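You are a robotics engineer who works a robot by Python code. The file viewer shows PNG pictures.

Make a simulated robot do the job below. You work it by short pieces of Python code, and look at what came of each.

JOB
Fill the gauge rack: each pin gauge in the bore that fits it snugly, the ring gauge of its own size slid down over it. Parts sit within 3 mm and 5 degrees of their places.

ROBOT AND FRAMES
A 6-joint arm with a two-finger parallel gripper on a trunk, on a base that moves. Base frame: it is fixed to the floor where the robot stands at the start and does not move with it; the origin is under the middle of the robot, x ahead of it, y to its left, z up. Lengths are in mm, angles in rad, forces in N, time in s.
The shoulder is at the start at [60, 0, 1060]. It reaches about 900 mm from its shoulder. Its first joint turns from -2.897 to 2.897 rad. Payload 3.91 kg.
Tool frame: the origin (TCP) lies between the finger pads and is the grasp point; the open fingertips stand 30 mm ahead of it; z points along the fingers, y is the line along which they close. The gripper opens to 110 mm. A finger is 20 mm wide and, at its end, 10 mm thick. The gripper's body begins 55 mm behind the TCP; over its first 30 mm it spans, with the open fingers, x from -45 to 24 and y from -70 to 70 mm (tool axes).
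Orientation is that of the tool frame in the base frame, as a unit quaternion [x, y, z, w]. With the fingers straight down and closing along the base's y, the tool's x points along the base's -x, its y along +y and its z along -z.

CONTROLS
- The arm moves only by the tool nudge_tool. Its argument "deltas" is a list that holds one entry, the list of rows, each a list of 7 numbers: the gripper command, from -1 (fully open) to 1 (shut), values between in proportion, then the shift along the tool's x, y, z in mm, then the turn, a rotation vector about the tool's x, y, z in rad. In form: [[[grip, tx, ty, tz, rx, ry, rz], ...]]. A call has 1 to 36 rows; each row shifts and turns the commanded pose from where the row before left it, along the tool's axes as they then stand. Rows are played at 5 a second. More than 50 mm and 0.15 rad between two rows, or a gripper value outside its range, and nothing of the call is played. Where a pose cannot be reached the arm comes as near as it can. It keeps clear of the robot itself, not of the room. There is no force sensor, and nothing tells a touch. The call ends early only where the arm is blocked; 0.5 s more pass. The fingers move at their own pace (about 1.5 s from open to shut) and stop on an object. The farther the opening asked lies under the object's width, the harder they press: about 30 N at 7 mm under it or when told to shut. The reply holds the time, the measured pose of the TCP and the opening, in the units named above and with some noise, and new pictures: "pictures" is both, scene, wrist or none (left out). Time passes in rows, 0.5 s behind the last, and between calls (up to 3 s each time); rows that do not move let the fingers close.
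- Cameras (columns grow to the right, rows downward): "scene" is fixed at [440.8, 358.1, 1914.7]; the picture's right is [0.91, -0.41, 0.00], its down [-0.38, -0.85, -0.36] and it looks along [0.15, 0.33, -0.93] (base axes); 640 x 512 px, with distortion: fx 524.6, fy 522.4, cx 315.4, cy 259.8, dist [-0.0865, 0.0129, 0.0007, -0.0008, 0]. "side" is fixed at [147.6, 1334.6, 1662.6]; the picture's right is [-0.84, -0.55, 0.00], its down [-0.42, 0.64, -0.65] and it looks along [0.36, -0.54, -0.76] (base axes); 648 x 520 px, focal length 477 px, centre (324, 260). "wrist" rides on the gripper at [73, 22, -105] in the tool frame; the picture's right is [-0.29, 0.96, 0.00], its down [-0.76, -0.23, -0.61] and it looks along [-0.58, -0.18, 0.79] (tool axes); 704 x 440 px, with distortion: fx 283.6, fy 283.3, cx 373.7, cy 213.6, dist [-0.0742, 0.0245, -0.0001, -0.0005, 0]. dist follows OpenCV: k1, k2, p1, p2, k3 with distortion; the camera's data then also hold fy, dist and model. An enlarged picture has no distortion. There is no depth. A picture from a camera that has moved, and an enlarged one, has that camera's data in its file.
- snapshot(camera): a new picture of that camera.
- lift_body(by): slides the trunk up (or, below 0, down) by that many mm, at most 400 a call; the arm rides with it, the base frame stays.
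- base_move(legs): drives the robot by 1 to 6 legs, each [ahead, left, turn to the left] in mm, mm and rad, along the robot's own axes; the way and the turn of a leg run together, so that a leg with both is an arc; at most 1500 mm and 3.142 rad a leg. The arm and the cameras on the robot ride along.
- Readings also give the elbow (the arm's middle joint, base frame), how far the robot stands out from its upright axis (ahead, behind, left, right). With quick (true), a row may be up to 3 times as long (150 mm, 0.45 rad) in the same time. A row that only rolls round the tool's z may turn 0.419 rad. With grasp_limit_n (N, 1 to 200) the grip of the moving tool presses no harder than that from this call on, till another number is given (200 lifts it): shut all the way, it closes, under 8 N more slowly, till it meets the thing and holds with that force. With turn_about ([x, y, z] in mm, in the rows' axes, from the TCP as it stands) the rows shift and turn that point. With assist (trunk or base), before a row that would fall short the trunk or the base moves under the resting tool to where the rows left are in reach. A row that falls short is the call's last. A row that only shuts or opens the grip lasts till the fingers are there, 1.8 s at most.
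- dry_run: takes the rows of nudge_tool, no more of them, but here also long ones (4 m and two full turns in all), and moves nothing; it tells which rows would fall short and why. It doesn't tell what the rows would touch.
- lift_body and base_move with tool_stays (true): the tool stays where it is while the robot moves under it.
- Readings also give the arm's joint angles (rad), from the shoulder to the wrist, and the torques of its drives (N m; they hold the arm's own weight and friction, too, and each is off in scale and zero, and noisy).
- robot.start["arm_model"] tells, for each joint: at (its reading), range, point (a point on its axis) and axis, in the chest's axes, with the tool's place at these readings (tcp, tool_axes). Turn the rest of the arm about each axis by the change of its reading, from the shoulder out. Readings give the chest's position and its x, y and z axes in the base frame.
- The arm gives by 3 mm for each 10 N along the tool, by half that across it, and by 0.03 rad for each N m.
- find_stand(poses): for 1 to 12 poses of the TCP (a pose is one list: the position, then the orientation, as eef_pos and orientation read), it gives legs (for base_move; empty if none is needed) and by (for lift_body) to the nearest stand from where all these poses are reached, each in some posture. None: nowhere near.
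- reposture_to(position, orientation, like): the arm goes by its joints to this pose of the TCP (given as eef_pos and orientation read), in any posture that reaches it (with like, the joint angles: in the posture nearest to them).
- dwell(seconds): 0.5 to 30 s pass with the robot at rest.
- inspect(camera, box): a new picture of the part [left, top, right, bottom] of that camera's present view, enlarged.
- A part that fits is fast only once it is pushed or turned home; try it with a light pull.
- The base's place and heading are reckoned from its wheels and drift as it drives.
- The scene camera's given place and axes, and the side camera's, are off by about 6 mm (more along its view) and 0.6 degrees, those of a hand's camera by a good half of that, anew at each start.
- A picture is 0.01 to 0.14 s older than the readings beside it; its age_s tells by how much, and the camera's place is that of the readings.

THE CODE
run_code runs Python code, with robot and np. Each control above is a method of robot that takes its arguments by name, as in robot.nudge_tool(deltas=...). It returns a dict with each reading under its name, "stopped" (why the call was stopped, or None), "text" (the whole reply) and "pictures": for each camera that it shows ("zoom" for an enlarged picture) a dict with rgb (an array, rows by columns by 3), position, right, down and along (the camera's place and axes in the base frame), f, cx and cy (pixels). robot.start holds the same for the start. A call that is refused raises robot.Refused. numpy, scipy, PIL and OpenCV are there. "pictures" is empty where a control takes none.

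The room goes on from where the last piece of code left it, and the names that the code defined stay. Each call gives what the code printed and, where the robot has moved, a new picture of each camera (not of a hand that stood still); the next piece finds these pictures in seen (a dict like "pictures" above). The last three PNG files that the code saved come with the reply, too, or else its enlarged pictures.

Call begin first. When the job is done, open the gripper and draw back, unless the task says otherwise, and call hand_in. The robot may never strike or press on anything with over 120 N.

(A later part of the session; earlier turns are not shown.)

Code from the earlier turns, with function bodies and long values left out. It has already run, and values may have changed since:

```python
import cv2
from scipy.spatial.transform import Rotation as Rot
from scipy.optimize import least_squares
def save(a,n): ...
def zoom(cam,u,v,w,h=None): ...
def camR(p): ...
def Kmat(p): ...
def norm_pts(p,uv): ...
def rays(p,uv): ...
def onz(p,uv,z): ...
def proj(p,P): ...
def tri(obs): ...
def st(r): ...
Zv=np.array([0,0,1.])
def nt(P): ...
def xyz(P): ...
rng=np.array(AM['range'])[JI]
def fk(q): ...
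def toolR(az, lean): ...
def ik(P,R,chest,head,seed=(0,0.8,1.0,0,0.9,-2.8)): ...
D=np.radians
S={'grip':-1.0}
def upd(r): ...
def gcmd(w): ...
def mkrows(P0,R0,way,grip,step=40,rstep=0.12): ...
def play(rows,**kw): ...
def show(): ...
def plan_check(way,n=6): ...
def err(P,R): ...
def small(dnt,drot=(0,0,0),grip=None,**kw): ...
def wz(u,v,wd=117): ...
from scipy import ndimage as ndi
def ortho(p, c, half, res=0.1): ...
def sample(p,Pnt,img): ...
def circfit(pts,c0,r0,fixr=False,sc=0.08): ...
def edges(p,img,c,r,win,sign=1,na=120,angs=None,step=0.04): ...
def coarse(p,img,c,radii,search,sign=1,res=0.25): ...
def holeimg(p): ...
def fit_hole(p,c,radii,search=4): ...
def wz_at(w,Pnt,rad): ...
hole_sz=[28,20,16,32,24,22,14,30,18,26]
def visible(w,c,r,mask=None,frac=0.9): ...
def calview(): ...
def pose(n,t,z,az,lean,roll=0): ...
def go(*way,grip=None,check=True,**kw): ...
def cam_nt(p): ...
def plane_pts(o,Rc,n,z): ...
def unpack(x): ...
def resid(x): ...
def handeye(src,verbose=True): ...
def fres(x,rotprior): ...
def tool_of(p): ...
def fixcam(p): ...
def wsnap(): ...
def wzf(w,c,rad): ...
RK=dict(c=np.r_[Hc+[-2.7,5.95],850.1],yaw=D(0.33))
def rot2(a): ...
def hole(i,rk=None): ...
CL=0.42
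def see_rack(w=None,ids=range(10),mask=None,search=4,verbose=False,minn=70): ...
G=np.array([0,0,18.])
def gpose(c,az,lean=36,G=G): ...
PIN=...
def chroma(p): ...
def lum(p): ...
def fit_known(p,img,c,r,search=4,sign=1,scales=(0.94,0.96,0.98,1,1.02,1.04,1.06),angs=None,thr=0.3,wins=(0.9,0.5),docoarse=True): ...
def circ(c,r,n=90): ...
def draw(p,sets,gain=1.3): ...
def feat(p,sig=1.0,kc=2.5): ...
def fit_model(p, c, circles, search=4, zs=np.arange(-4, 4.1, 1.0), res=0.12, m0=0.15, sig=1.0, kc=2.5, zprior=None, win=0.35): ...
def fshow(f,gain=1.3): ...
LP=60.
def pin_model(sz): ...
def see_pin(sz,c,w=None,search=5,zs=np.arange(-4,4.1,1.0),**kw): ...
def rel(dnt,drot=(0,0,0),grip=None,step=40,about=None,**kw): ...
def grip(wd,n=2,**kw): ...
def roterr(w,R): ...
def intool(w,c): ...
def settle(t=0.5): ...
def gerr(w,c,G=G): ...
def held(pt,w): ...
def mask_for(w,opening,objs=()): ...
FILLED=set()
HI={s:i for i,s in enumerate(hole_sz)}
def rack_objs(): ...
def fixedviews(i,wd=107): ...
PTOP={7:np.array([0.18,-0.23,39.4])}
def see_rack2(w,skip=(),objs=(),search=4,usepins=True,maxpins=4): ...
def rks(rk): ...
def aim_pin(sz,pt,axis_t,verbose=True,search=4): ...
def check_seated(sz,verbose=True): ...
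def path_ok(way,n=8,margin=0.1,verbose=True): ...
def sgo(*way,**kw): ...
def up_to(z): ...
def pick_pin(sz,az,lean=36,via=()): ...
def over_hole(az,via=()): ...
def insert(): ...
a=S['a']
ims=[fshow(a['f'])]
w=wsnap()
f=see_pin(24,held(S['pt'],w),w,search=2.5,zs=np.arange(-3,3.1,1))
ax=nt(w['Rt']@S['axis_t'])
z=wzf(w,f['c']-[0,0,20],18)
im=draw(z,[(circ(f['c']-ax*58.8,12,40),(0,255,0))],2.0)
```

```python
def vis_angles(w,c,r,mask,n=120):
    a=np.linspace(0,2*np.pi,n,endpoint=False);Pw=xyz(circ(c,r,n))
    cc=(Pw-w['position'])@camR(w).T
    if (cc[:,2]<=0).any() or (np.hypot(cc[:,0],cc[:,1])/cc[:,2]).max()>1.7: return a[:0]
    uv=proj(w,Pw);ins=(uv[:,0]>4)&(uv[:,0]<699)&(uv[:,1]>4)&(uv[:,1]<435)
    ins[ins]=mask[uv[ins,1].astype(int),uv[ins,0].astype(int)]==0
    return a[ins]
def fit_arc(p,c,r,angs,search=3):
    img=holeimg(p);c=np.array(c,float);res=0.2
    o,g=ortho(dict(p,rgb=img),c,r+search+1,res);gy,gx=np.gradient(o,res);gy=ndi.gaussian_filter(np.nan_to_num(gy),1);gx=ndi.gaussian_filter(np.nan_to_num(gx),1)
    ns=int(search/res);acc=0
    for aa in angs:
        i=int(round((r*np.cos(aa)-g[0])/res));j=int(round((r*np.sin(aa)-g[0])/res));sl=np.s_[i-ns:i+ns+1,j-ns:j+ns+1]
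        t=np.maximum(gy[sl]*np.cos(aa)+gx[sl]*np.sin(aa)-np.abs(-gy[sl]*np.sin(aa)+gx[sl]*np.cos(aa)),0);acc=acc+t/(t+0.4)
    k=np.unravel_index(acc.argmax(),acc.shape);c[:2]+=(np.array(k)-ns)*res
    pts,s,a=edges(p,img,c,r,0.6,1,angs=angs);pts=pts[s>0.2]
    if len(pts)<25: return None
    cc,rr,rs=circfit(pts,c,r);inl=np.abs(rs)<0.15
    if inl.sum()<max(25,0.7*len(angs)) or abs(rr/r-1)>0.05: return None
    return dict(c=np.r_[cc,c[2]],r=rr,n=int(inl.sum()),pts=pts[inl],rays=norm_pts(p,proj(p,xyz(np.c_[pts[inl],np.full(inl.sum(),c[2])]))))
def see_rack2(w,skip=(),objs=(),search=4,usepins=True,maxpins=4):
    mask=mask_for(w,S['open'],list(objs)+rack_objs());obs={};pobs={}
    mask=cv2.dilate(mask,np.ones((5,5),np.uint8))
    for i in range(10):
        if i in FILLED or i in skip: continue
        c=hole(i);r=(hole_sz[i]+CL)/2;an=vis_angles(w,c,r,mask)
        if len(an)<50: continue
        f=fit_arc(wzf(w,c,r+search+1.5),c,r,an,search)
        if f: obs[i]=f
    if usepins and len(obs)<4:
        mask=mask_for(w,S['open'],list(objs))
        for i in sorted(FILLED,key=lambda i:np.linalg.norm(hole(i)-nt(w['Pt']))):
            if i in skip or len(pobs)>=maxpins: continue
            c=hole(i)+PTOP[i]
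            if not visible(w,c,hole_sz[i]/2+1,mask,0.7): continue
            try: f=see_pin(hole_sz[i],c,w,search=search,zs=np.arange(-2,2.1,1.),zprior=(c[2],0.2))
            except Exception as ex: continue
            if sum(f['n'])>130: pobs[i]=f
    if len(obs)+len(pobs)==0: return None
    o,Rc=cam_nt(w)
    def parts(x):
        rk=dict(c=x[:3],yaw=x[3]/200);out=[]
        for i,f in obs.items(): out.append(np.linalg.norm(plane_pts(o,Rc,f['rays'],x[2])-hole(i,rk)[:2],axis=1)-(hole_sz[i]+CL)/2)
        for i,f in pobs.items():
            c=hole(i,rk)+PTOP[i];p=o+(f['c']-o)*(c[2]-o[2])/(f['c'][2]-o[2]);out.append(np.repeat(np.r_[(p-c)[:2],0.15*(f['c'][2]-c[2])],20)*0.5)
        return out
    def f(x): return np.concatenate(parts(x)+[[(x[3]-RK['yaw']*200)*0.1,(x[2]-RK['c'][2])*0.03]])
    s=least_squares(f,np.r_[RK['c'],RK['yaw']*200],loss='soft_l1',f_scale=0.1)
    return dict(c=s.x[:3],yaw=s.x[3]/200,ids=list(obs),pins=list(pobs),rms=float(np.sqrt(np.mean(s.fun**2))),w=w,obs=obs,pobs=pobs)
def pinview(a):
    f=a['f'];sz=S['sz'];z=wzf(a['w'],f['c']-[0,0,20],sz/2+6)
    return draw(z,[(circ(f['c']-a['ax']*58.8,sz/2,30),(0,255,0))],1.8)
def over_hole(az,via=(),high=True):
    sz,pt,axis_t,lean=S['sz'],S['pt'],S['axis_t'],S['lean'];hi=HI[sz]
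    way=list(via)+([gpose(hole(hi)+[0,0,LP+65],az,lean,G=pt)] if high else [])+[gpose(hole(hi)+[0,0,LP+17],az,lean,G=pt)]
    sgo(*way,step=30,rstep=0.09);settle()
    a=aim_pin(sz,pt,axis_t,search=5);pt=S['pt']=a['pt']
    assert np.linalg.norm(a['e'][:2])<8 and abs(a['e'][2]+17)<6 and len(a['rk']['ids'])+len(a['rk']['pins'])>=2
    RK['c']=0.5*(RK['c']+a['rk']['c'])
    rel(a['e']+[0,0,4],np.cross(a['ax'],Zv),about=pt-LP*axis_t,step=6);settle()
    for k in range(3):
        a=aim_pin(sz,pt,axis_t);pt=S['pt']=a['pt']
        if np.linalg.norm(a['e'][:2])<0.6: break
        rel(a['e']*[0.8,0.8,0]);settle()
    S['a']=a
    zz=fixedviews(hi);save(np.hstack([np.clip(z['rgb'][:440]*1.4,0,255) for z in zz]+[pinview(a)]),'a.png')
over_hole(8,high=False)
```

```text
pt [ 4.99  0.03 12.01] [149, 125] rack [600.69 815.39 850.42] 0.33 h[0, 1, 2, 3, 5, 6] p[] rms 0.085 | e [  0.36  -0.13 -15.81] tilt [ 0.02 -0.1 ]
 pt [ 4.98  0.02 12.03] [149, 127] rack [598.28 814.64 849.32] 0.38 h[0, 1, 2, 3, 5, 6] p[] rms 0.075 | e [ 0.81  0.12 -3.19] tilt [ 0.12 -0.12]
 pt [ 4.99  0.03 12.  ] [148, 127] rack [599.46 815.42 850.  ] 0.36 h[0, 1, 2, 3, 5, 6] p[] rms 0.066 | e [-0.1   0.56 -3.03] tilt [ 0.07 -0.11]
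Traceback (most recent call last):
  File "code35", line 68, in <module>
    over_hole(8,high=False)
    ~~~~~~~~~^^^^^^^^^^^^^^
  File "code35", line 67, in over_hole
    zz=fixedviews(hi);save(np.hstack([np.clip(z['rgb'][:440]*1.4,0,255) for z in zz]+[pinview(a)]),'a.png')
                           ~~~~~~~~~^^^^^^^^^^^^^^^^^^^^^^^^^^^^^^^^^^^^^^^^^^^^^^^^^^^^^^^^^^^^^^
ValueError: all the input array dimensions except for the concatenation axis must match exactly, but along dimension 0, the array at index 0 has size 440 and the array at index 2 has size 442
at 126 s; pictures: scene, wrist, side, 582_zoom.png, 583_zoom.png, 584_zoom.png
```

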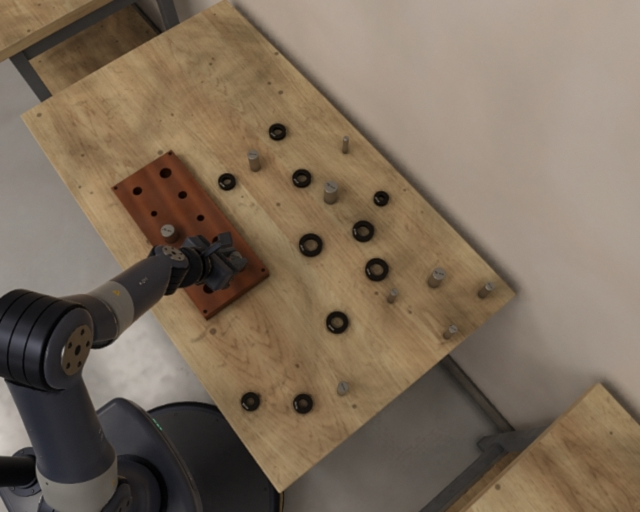

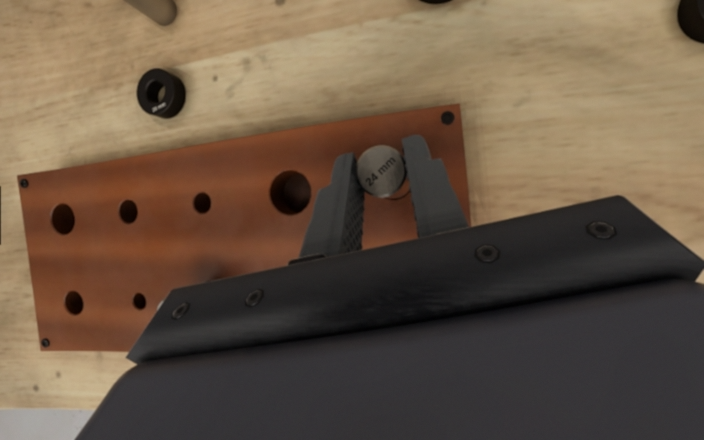

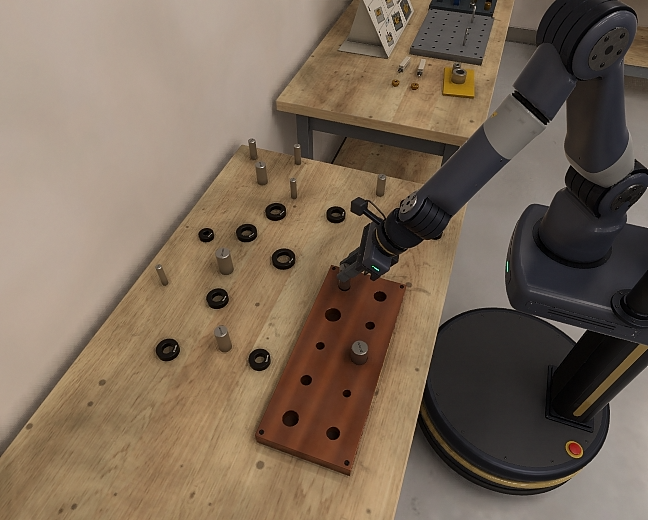

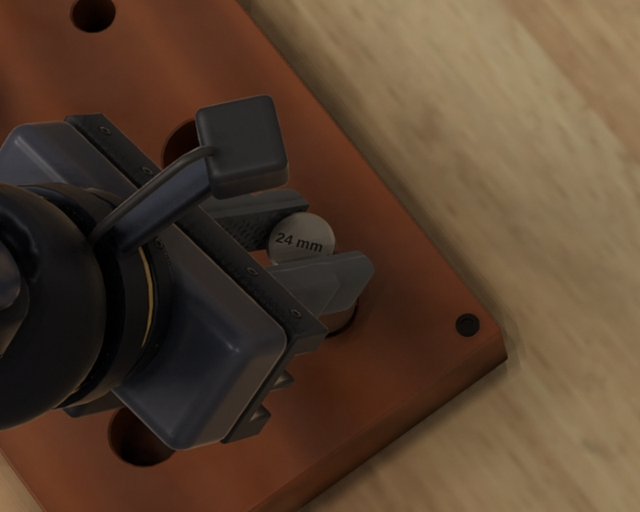

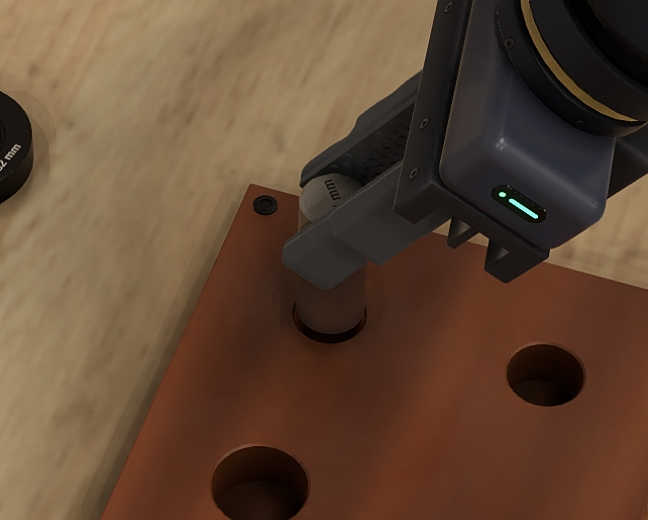

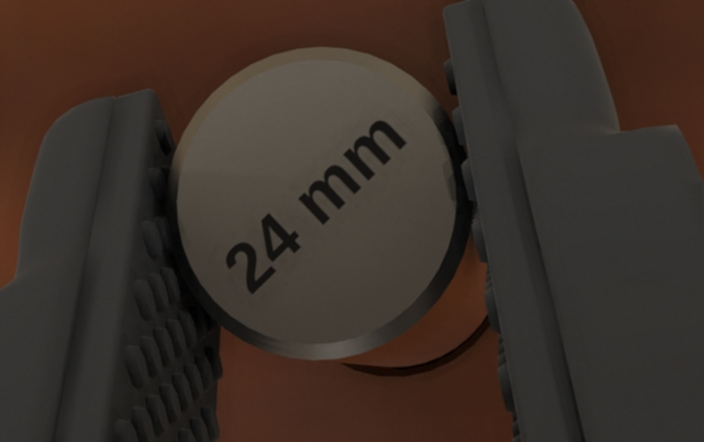

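```python
def hs(ims):
    h=min(i.shape[0] for i in ims);return np.hstack([np.asarray(i)[:h] for i in ims])
def over_hole(az,via=(),high=True):
    sz,pt,axis_t,lean=S['sz'],S['pt'],S['axis_t'],S['lean'];hi=HI[sz]
    way=list(via)+([gpose(hole(hi)+[0,0,LP+65],az,lean,G=pt)] if high else [])+[gpose(hole(hi)+[0,0,LP+17],az,lean,G=pt)]
    sgo(*way,step=30,rstep=0.09);settle()
    a=aim_pin(sz,pt,axis_t,search=5);pt=S['pt']=a['pt']
    assert np.linalg.norm(a['e'][:2])<8 and abs(a['e'][2]+17)<6 and len(a['rk']['ids'])+len(a['rk']['pins'])>=2
    RK['c']=0.5*(RK['c']+a['rk']['c'])
    rel(a['e']+[0,0,4],np.cross(a['ax'],Zv),about=pt-LP*axis_t,step=6);settle()
    for k in range(3):
        a=aim_pin(sz,pt,axis_t);pt=S['pt']=a['pt']
        if np.linalg.norm(a['e'][:2])<0.6: break
        rel(a['e']*[0.8,0.8,0]);settle()
    S['a']=a
    zz=fixedviews(hi);save(hs([np.clip(z['rgb']*1.4,0,255) for z in zz]+[pinview(a)]),'a.png')
insert()
```

```text
pt [ 4.99  0.03 11.99] [149, 126] rack [599.77 816.32 851.17] 0.26 h[0, 1, 2, 3, 5, 6] p[] rms 0.091 | e [-0.43 -0.57  4.  ] tilt [ 0.12 -0.19]
 pt [ 5.    0.04 11.99] [150, 128] rack [600.33 815.53 851.33] 0.33 h[0, 1, 2, 3, 5, 6] p[] rms 0.066 | e [-0.15 -0.3  11.91] tilt [ 0.12 -0.05]
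 pt [ 5.02  0.05 11.95] [149, 128] rack [600.17 815.25 851.02] 0.34 h[0, 1, 2, 3, 5, 6] p[] rms 0.065 | e [ 0.06 -0.07 20.99] tilt [0.03 0.06]
 pin 24 top rel. rack top [-0.11  0.08 38.76] [147, 139] rack [599.29 816.28 850.28] 0.31 h[0, 1, 2, 5, 6] p[] rms 0.060
at 134 s; pictures: scene, wrist, side, b.png
```

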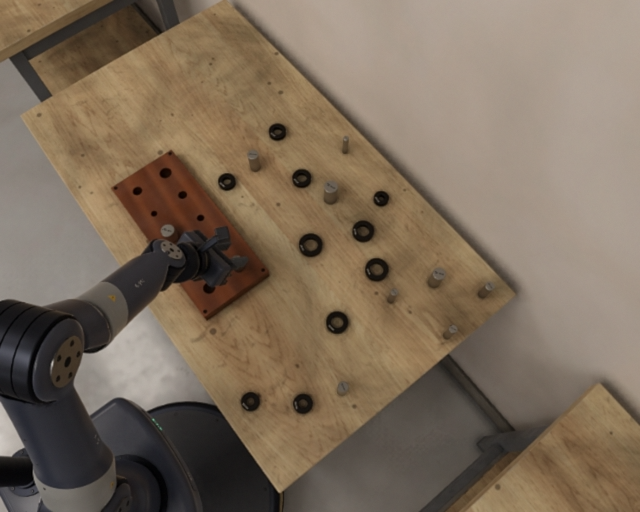

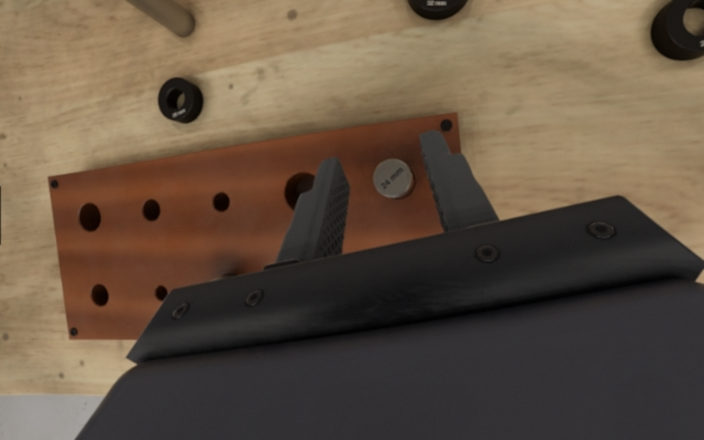

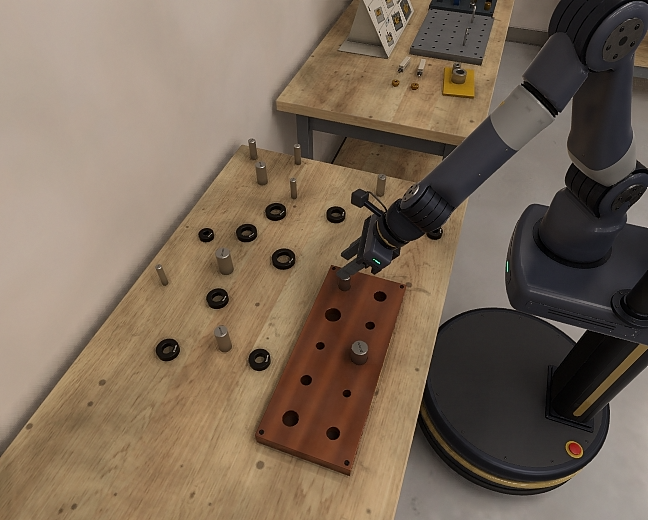

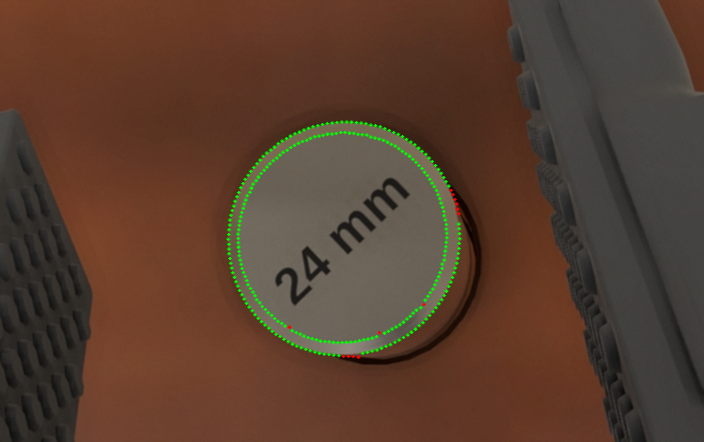

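```python
GD=13.
def pick_pin(sz,az,lean=36,via=(),hover=70):
    Rw=toolR(D(az),D(lean));c=PIN[sz].copy();c[2]=879.5
    assert path_ok([up_to(965),*via,gpose(c+[0,0,hover],az,lean),gpose(c+[0,0,-GD],az,lean)])
    go(up_to(965),*via,gpose(c+[0,0,hover],az,lean),grip=gcmd(sz+26));settle()
    f=see_pin(sz,c,search=9,zs=np.arange(-4.5,4.6,1.5));w=f['p'];e=gerr(w,f['c']);print('hover',f['c'],f['n'],e,'table est',PIN[sz])
    assert sum(f['n'])>170 and abs(f['c'][2]-879.5)<5
    rel(e+[0,0,23],roterr(w,Rw),about=G,step=25);settle()
    f=see_pin(sz,f['c']);w=f['p'];e=gerr(w,f['c']);print('near',f['c'],f['n'],e)
    assert sum(f['n'])>170 and np.linalg.norm(e[:2])<5 and abs(e[2]+23)<5
    rel(e+[0,0,-GD],step=12);settle()
    for k in range(3):
        f=see_pin(sz,f['c'],search=3);w=f['p'];e=gerr(w,f['c']);re=roterr(w,Rw);print('at',f['c'],f['n'],e,np.degrees(re))
        assert sum(f['n'])>150 and np.linalg.norm(e[:2])<4
        if abs(intool(w,f['c'])[1])<0.5 and np.linalg.norm(e[:2])<1.2 and abs(e[2]-GD)<1.5 and np.degrees(np.abs(re[:2]).max())<0.3: break
        rel((e-[0,0,GD])*0.85,re*[1,1,0]*0.7,about=G);settle()
    grip(sz+5);settle();w=wsnap();axis_t=w['Rt'].T@Zv*[1,0,1];axis_t/=np.linalg.norm(axis_t);p0=intool(f['p'],f['c'])
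    grip(None,3);settle();w=wsnap()
    f=see_pin(sz,held(p0,w),w,search=3,zs=np.arange(-3,3.1,1.));pt=intool(w,f['c']);print('gripped',pt,f['n'],'opening',S['open'])
    S.update(pt=pt,axis_t=axis_t,lean=lean,sz=sz)
    assert abs(S['open']-sz)<2
    rel([0,0,10],step=5);rel([0,0,95],step=20);settle();w=wsnap()
    f=see_pin(sz,held(pt,w),w,search=3,zs=np.arange(-3,3.1,1.));pt2=intool(w,f['c']);print('lifted',pt2,f['n'],'opening',S['open'])
    S.update(pt=pt2)
    assert np.linalg.norm(pt2-pt)<2.5
    return f
f=pick_pin(22,-40)
over_hole(-8,via=[gpose([640,620,985],-15,G=S['pt'])])
```

```text
hover [654.52 321.68 878.79] [145, 150] [  2.13   2.79 -67.51] table est [651.14 320.89 882.  ]
near [652.42 321.3  878.23] [150, 150] [ -0.61  -0.22 -23.33]
at [652.92 319.96 879.07] [150, 150] [ 1.14 -1.67 11.73] [ 0.11 -0.55 -0.34]
at [653.35 320.91 879.85] [150, 150] [ 0.61 -0.15 12.91] [-0.13  0.09 -0.36]
gripped [7.48 0.   7.68] [150, 132] opening 21.1
lifted [7.47 0.01 7.75] [149, 129] opening 21.1
 pt [7.65 0.06 7.51] [148, 118] rack [599.93 814.85 849.92] 0.38 h[0, 1, 6] p[] rms 0.034 | e [ -3.09   3.28 -13.93] tilt [-0.03  0.4 ]
 pt [7.66 0.05 7.48] [148, 123] rack [601.23 815.47 850.68] 0.32 h[0, 1, 6] p[] rms 0.040 | e [-0.54 -0.57 -3.71] tilt [ 0.15 -0.09]
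 pt [7.65 0.05 7.48] [148, 122] rack [600.03 814.85 850.33] 0.34 h[0, 1, 6] p[] rms 0.039 | e [ 0.24 -0.04 -3.45] tilt [ 0.21 -0.09]
at 157 s; pictures: scene, wrist, side, a.png
```

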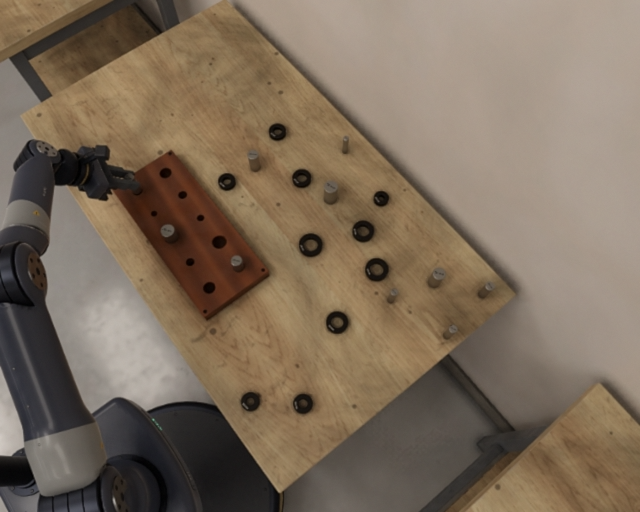

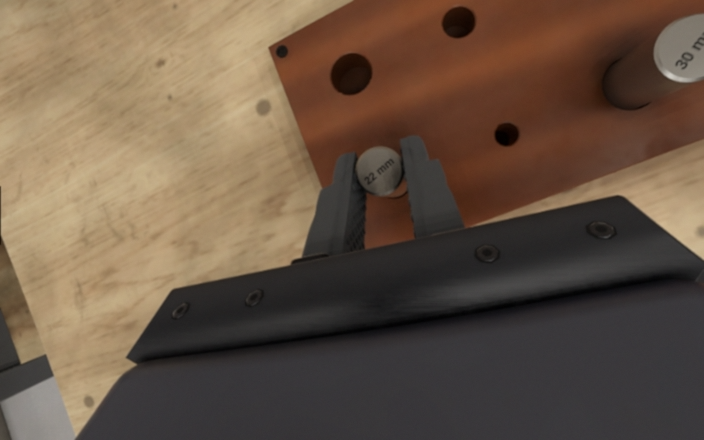

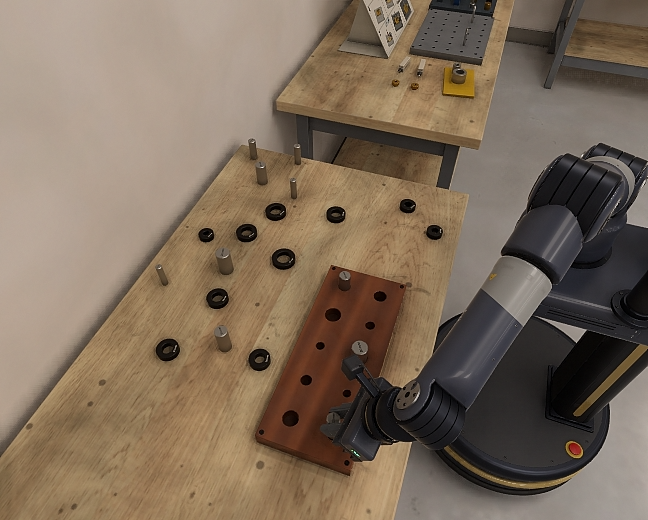

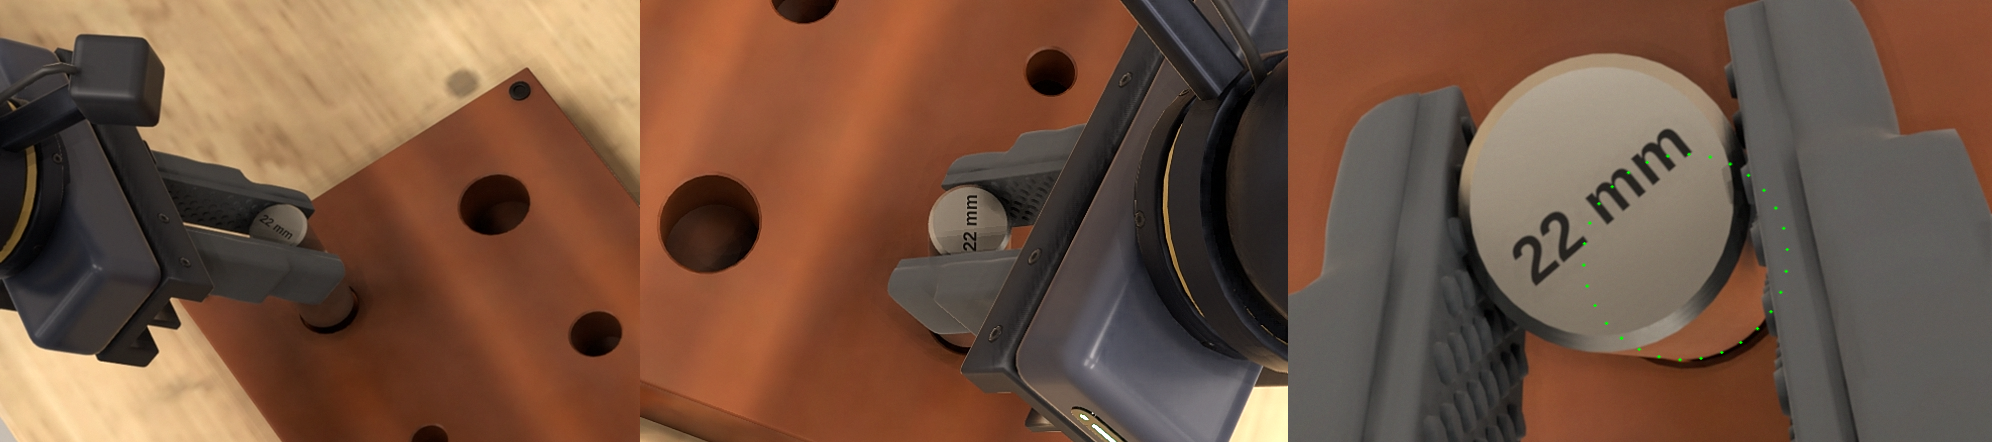

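```python
insert()
f=pick_pin(16,-25,via=[pose(650,650,980,-10,36)])
over_hole(20,via=[gpose([700,650,985],-5,G=S['pt'])])
```

```text
pt [7.66 0.07 7.47] [149, 122] rack [599.28 814.9  850.42] 0.41 h[0, 1, 6] p[] rms 0.040 | e [ 0.02 -0.21  3.66] tilt [0.16 0.03]
 pt [7.68 0.07 7.43] [149, 120] rack [599.78 813.7  850.51] 0.34 h[0, 1, 6] p[] rms 0.042 | e [ 0.09 -0.23 11.9 ] tilt [0.1  0.06]
 pt [7.7  0.08 7.4 ] [150, 115] rack [600.06 814.7  851.06] 0.37 h[0, 6] p[] rms 0.041 | e [ 0.04 -0.2  21.29] tilt [0.02 0.05]
 pin 22 top rel. rack top [-0.05  0.17 38.82] [149, 142] rack [599.66 814.92 849.79] 0.34 h[0, 1, 6] p[7] rms 0.078
hover [859.53 405.95 880.11] [149, 150] [  5.78  -0.1  -72.68] table est [857.83 405.89 882.  ]
near [860.41 406.59 879.33] [149, 150] [ -0.06  -1.19 -21.99]
at [860.28 406.23 879.56] [150, 150] [ 0.98  0.68 11.33] [-0.31 -0.1   0.03]
at [859.68 406.46 878.82] [149, 150] [-0.35  0.25 13.31] [-0.35 -0.16  0.12]
at [860.5  408.06 879.88] [150, 150] [-0.73  0.31 13.32] [ 0.4  -0.08 -0.01]
gripped [7.36 0.04 6.89] [147, 123] opening 15.0
lifted [ 7.25 -0.01  7.07] [144, 121] opening 15.0
 pt [6.78 0.07 7.66] [149, 108] rack [600.33 814.77 850.12] 0.33 h[0, 1, 3] p[5] rms 0.063 | e [  1.57   0.53 -14.82] tilt [ 0.38 -0.03]
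 pt [6.85 0.08 7.56] [149, 110] rack [600.07 815.68 851.06] 0.36 h[0, 1, 3] p[5] rms 0.065 | e [-0.64  0.79 -3.8 ] tilt [-0.31 -0.12]
 pt [6.85 0.09 7.56] [149, 110] rack [600.04 815.67 851.09] 0.36 h[0, 1, 3] p[5] rms 0.065 | e [-0.68  0.79 -3.87] tilt [-0.31 -0.12]
 pt [6.84 0.08 7.57] [149, 111] rack [599.57 815.58 850.75] 0.39 h[0, 1, 3] p[5] rms 0.065 | e [ 0.1  -0.01 -4.79] tilt [-0.31 -0.12]
at 189 s; pictures: scene, wrist, side, b.png, a.png
```

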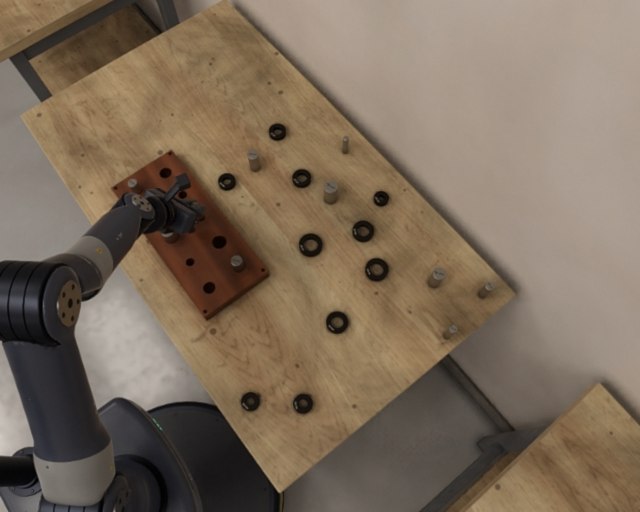

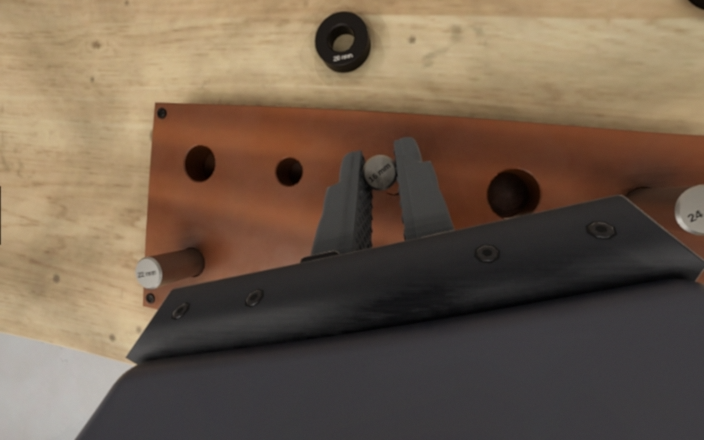

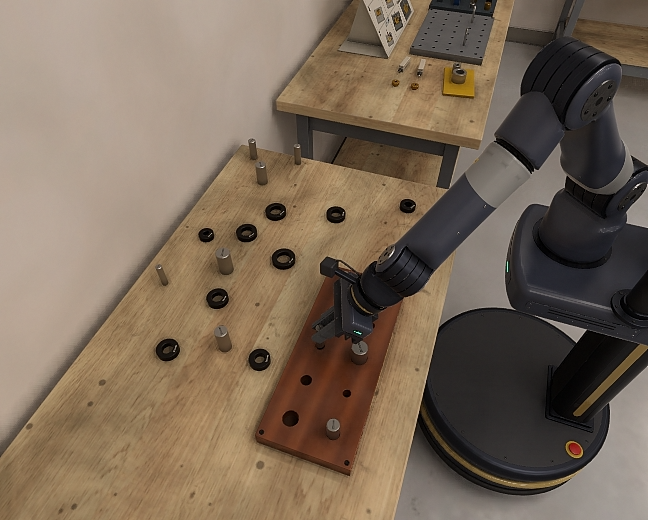

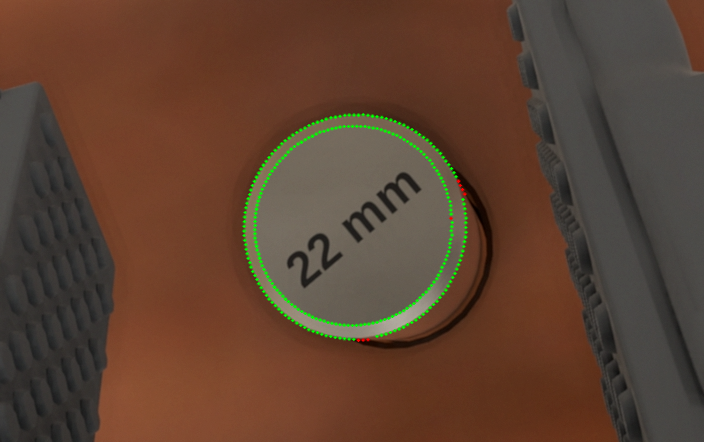

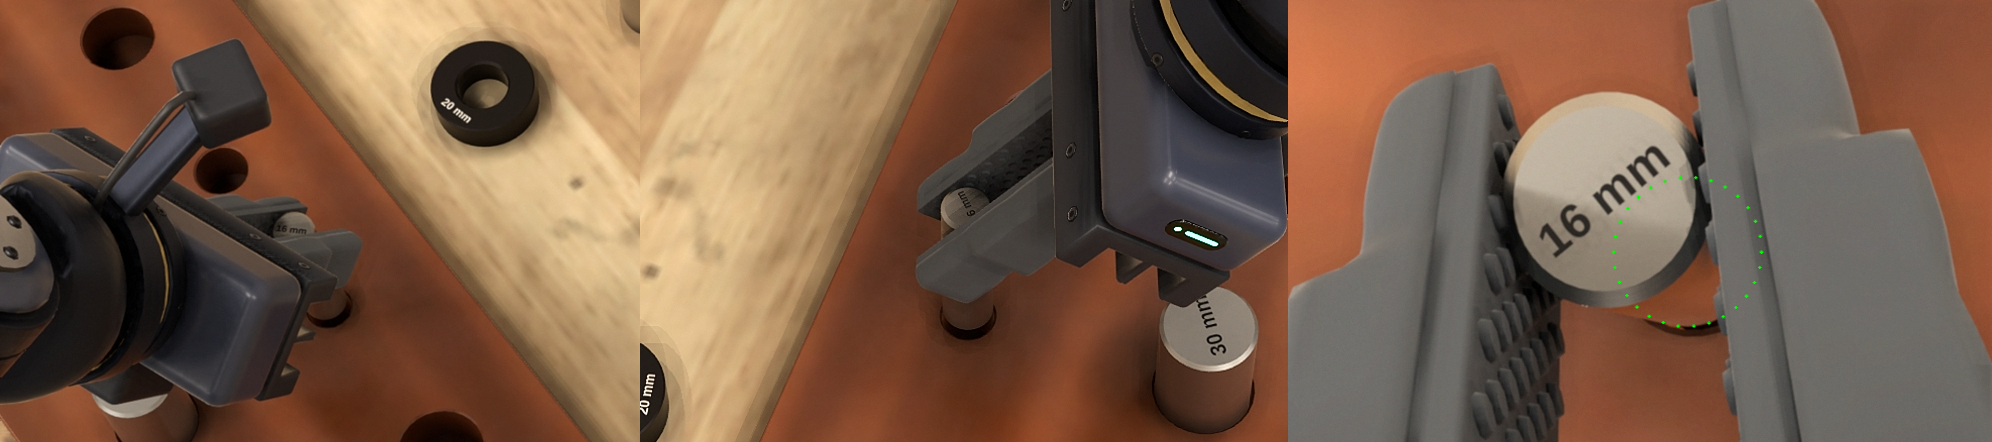

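```python
insert()
f=pick_pin(18,-30,via=[pose(700,600,980,-10,36)])
over_hole(5,via=[gpose([700,600,985],-12,G=S['pt'])])
```

```text
pt [6.83 0.09 7.58] [149, 110] rack [599.68 815.02 849.94] 0.46 h[0, 1, 3] p[5] rms 0.083 | e [-0.17 -0.04  3.88] tilt [-0.33  0.06]
 pt [6.85 0.09 7.55] [149, 111] rack [599.02 815.66 851.47] 0.44 h[0, 1, 3] p[5] rms 0.092 | e [-0.05 -0.14 12.19] tilt [-0.34  0.09]
 pt [6.87 0.1  7.52] [149, 111] rack [599.72 815.67 850.47] 0.41 h[0, 1, 3] p[5] rms 0.085 | e [-0.13 -0.07 21.24] tilt [-0.22  0.03]
 pin 16 top rel. rack top [ 0.18  0.04 39.08] [143, 143] rack [598.86 816.45 849.78] 0.32 h[0, 1, 3] p[5] rms 0.059
hover [901.8  271.69 879.67] [143, 150] [  2.24   0.03 -70.62] table est [899.57 271.46 882.  ]
near [903.71 271.7  880.09] [142, 150] [  0.6    0.18 -22.88]
at [903.64 272.55 879.3 ] [150, 150] [-0.01  1.08 12.8 ] [0.03 0.08 0.12]
at [902.85 273.13 879.38] [149, 150] [-0.12  0.24 12.66] [0.01 0.1  0.3 ]
gripped [7.32 0.03 8.  ] [148, 131] opening 17.2
lifted [7.34 0.01 7.97] [135, 122] opening 17.2
 pt [7.48 0.06 7.77] [150, 124] rack [599.62 816.22 849.29] 0.32 h[0, 1, 3, 6, 9] p[] rms 0.069 | e [ -0.17  -1.84 -17.86] tilt [-0.09 -0.4 ]
 pt [7.51 0.06 7.72] [150, 121] rack [601.06 815.22 850.49] 0.30 h[0, 1, 3, 6, 9] p[] rms 0.067 | e [ 0.74  0.99 -4.65] tilt [-0.08 -0.26]
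 pt [7.49 0.06 7.75] [150, 124] rack [599.59 815.96 850.75] 0.35 h[0, 1, 3, 6, 9] p[] rms 0.054 | e [ 0.33  0.08 -4.66] tilt [-0.05 -0.27]
at 220 s; pictures: scene, wrist, side, b.png, a.png
```

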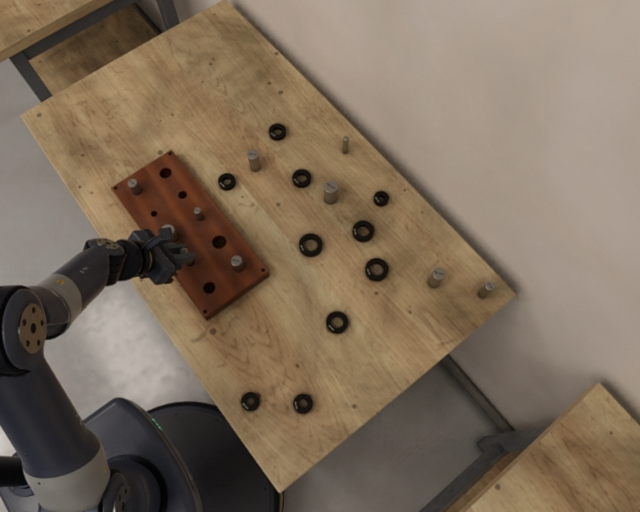

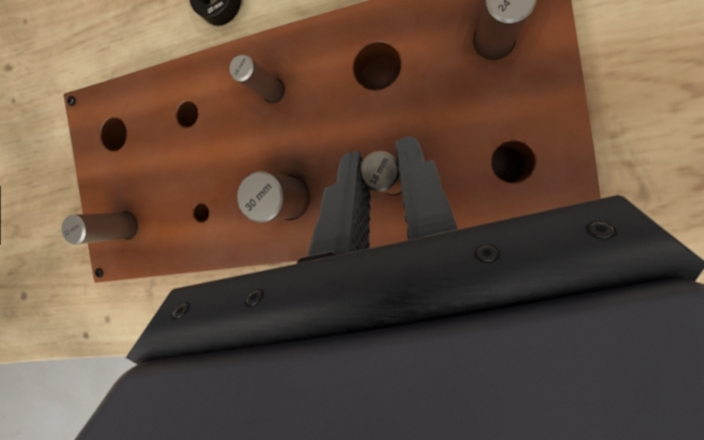

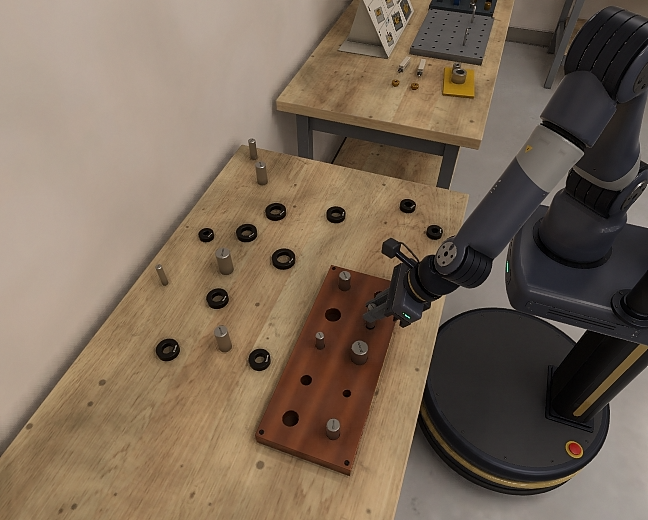

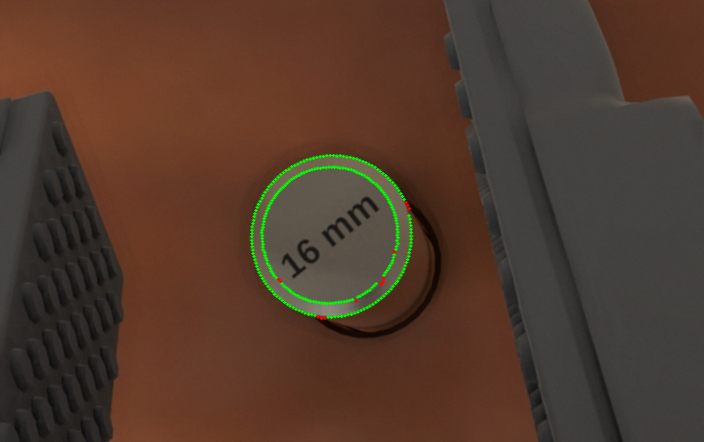

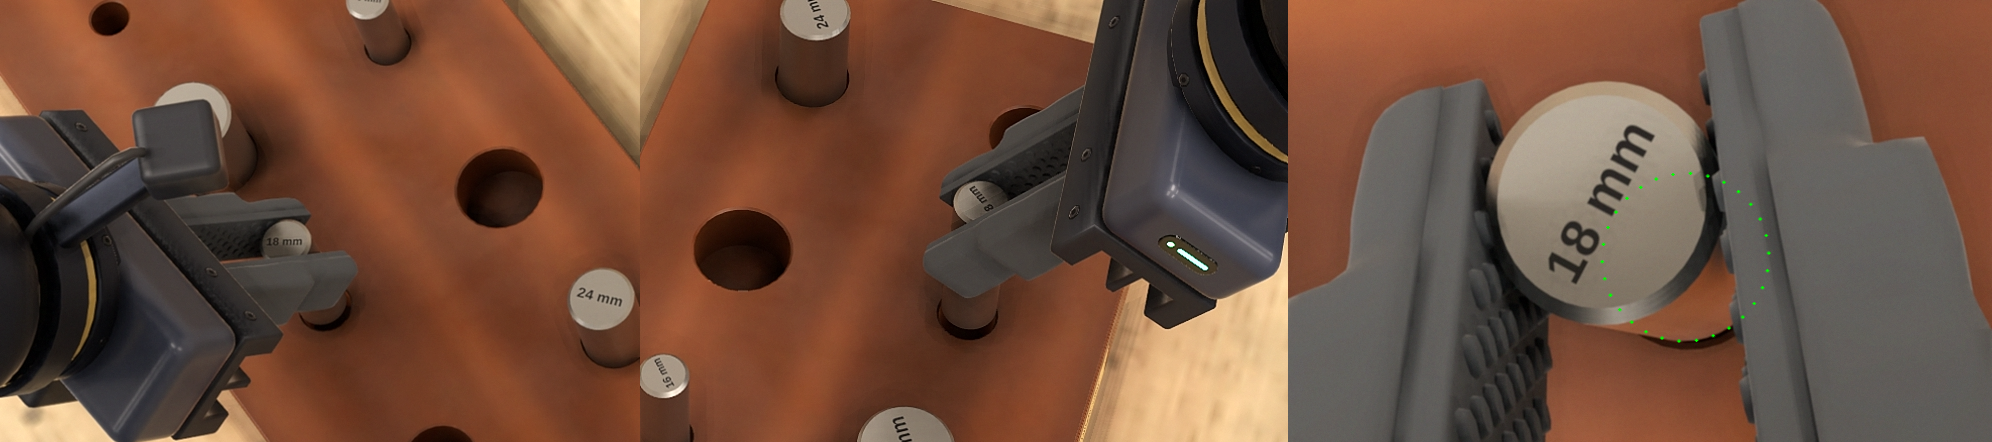

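```python
insert()
f=pick_pin(28,-20,via=[pose(700,600,980,-10,36)])
over_hole(5,via=[gpose([750,650,985],-5,G=S['pt'])])
```

```text
pt [7.51 0.06 7.7 ] [150, 122] rack [599.52 816.28 850.99] 0.28 h[0, 1, 3, 6, 9] p[] rms 0.051 | e [ 0.28 -0.15  4.02] tilt [-0.03 -0.3 ]
 pt [7.55 0.07 7.64] [150, 123] rack [599.67 817.12 851.32] 0.34 h[0, 1, 3, 6, 9] p[] rms 0.089 | e [ 0.25 -0.05 12.13] tilt [-0.15 -0.37]
 pt [7.51 0.06 7.71] [150, 121] rack [599.28 815.53 850.14] 0.37 h[0, 1, 3, 6, 9] p[] rms 0.048 | e [ 0.45  0.19 20.44] tilt [0.11 0.04]
 pin 18 top rel. rack top [-0.14 -0.22 39.02] [148, 140] rack [599.56 814.79 850.85] 0.44 h[0, 1, 3, 6, 9] p[] rms 0.057
hover [963.25 379.34 879.01] [146, 150] [  8.9    2.78 -68.53] table est [958.77 377.98 882.  ]
near [962.57 379.99 878.5 ] [145, 150] [  0.1    1.87 -23.49]
at [962.33 379.43 878.32] [148, 149] [-1.48 -0.05 14.14] [-0.13 -0.14  0.11]
at [961.38 380.01 879.86] [147, 150] [-0.15 -1.03 13.09] [0.24 0.15 0.08]
at [961.65 379.15 880.62] [147, 150] [ 0.15  0.17 13.12] [0.27 0.25 0.07]
gripped [ 7.83 -0.03  7.42] [147, 134] opening 27.4
lifted [ 7.76 -0.05  7.55] [115, 131] opening 27.4
 pt [7.91 0.03 7.32] [146, 123] rack [598.89 814.14 848.74] 0.27 h[1] p[2] rms 0.064 | e [  4.64   2.6  -16.2 ] tilt [0.03 0.14]
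 pt [7.96 0.04 7.25] [147, 126] rack [598.8  813.82 850.33] 0.33 h[1] p[] rms 0.023 | e [ 0.01 -0.69 -3.11] tilt [-0.2  -0.01]
 pt [7.97 0.04 7.23] [145, 126] rack [599.32 815.16 851.41] 0.33 h[1] p[] rms 0.022 | e [-0.28  0.5  -3.61] tilt [-0.23 -0.14]
at 252 s; pictures: scene, wrist, side, b.png, a.png
```

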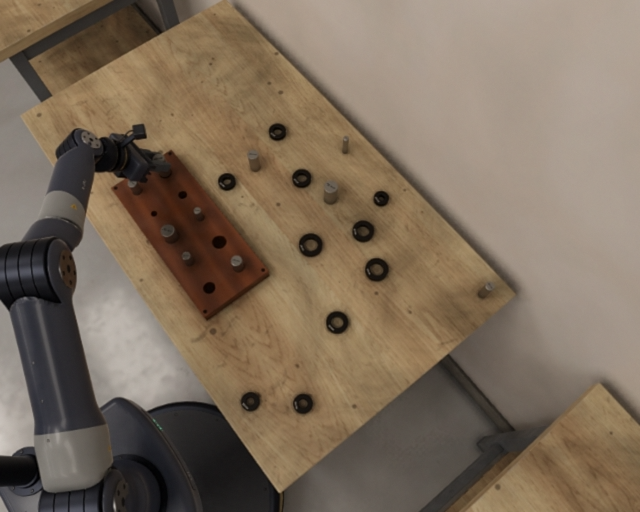

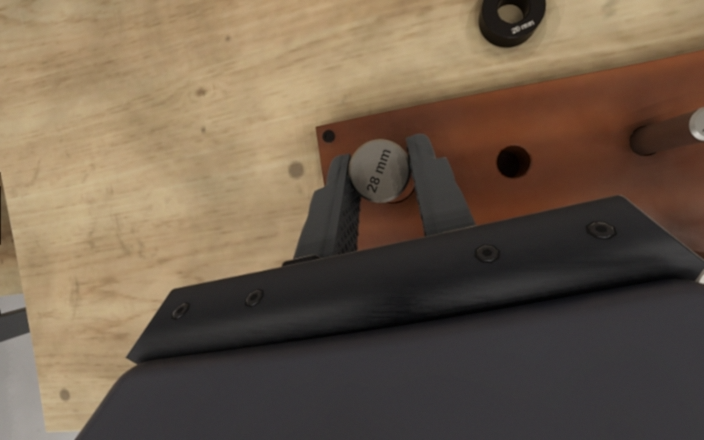

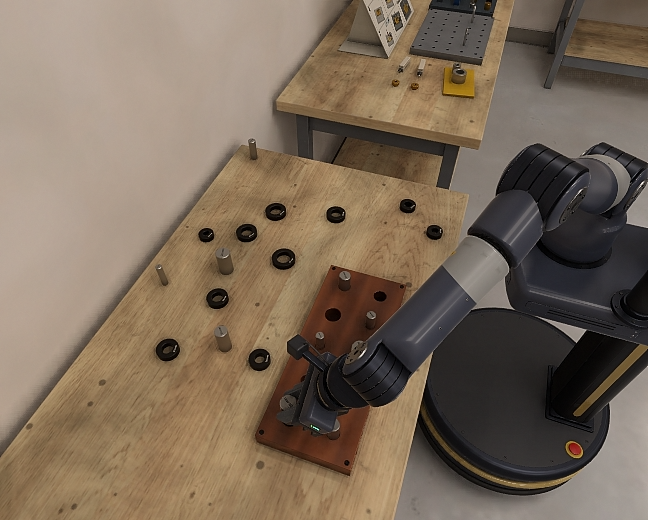

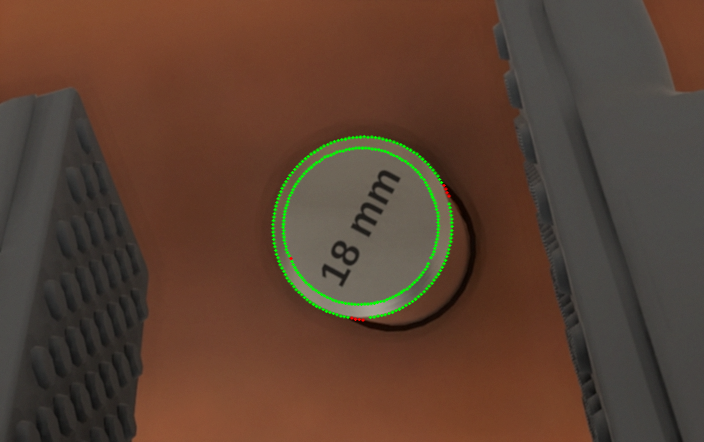

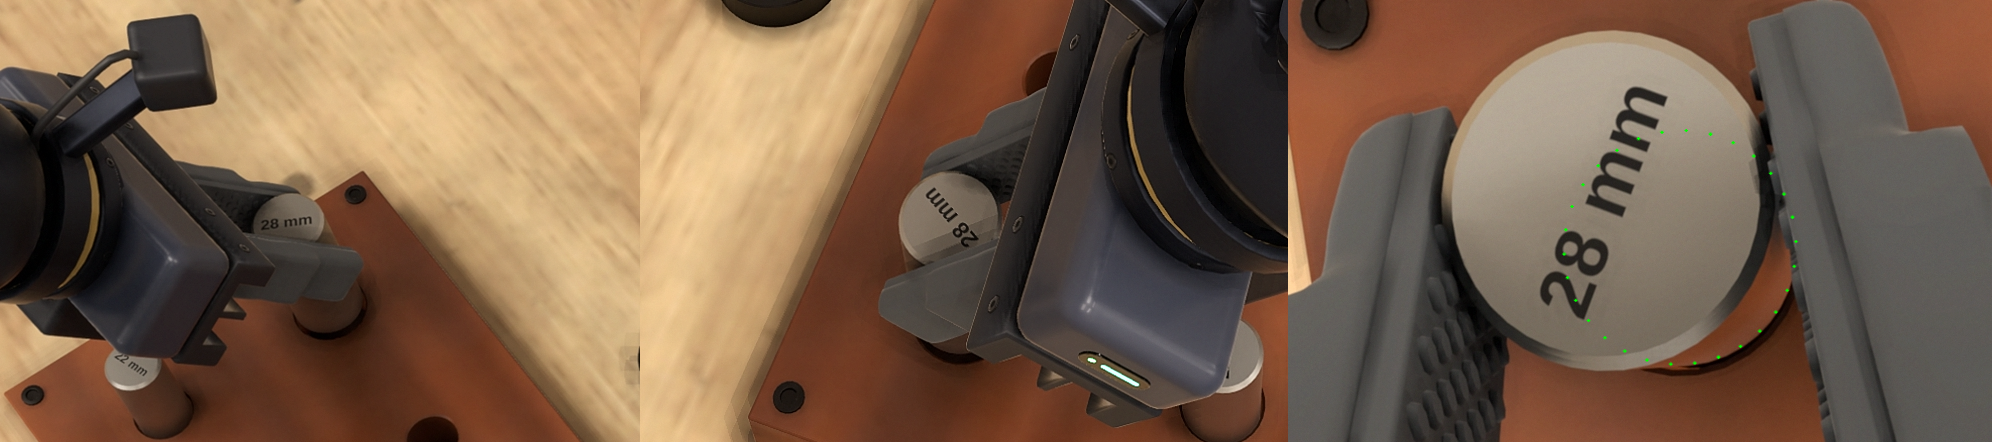

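```python
insert()
sgo(up_to(965),pose(750,600,980,-10,36));show()
for nb,tb in ((143,402),(155,402),(155,330),(160,300)):
    for le,az in ((36,-1),(40,-1),(44,-1)):
        rad=np.degrees(np.arctan2(290-tb,1028-nb-60))
        P,R=gpose([1028,291,867],rad-13,le);print(nb,tb,le,ik(P,R,xyz([nb,tb,1060]),S['head']))
```

```text
pt [7.96 0.03 7.23] [145, 129] rack [599.38 815.72 851.25] 0.33 h[1] p[] rms 0.023 | e [-0.34  0.4   3.54] tilt [-0.05 -0.21]
 pt [7.97 0.04 7.21] [144, 124] rack [599.68 815.32 851.63] 0.33 h[1] p[] rms 0.022 | e [-0.32  0.37 11.73] tilt [-0.2  -0.08]
 pt [8.   0.05 7.17] [147, 124] rack [599.44 815.18 850.94] 0.33 h[1] p[] rms 0.021 | e [-0.54  0.3  21.37] tilt [-0.25 -0.11]
 pin 28 top rel. rack top [-0.01  0.09 39.77] [148, 141] rack [599.46 815.54 849.64] 0.30 h[1] p[2] rms 0.066
tcp nt [751.22 600.62 980.1 ] az -9.8 lean 35.79 ytilt -0.19 q [-0.47  0.71  1.43 -0.69  0.58 -1.99] open 44.3 chest [ 144.24  402.12 1059.7 ]
143 402 36 (array([ 0.09,  1.58,  0.03, -0.2 ,  0.91, -2.8 ]), np.float64(5.3388190313055555))
143 402 40 (array([ 0.09,  1.54,  0.14, -0.25,  0.8 , -2.75]), np.float64(1.7209834187398633e-11))
143 402 44 (array([ 0.08,  1.48,  0.3 , -0.33,  0.65, -2.67]), np.float64(5.445475286072046e-12))
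155 402 36 (array([ 0.09,  1.52,  0.14, -0.21,  0.88, -2.79]), np.float64(1.4979705769453142e-11))
155 402 40 (array([ 0.09,  1.46,  0.31, -0.27,  0.72, -2.72]), np.float64(9.021500043903719e-13))
155 402 44 (array([ 0.08,  1.42,  0.42, -0.36,  0.58, -2.63]), np.float64(2.3101427696397454e-11))
155 330 36 (array([ 0.  ,  1.47,  0.25, -0.22,  0.83, -2.77]), np.float64(4.3272509706023874e-13))
155 330 40 (array([-0.  ,  1.42,  0.38, -0.29,  0.68, -2.7 ]), np.float64(5.514738081762698e-13))
155 330 44 (array([-0.01,  1.39,  0.48, -0.38,  0.55, -2.61]), np.float64(3.2117041870955577e-13))
160 300 36 (array([-0.03,  1.44,  0.32, -0.23,  0.79, -2.76]), np.float64(3.8878230330897504e-13))
160 300 40 (array([-0.04,  1.39,  0.44, -0.3 ,  0.65, -2.69]), np.float64(8.20072969380609e-13))
160 300 44 (array([-0.04,  1.36,  0.53, -0.4 ,  0.53, -2.59]), np.float64(4.121193440000888e-13))
at 263 s; pictures: scene, wrist, side, b.png
```

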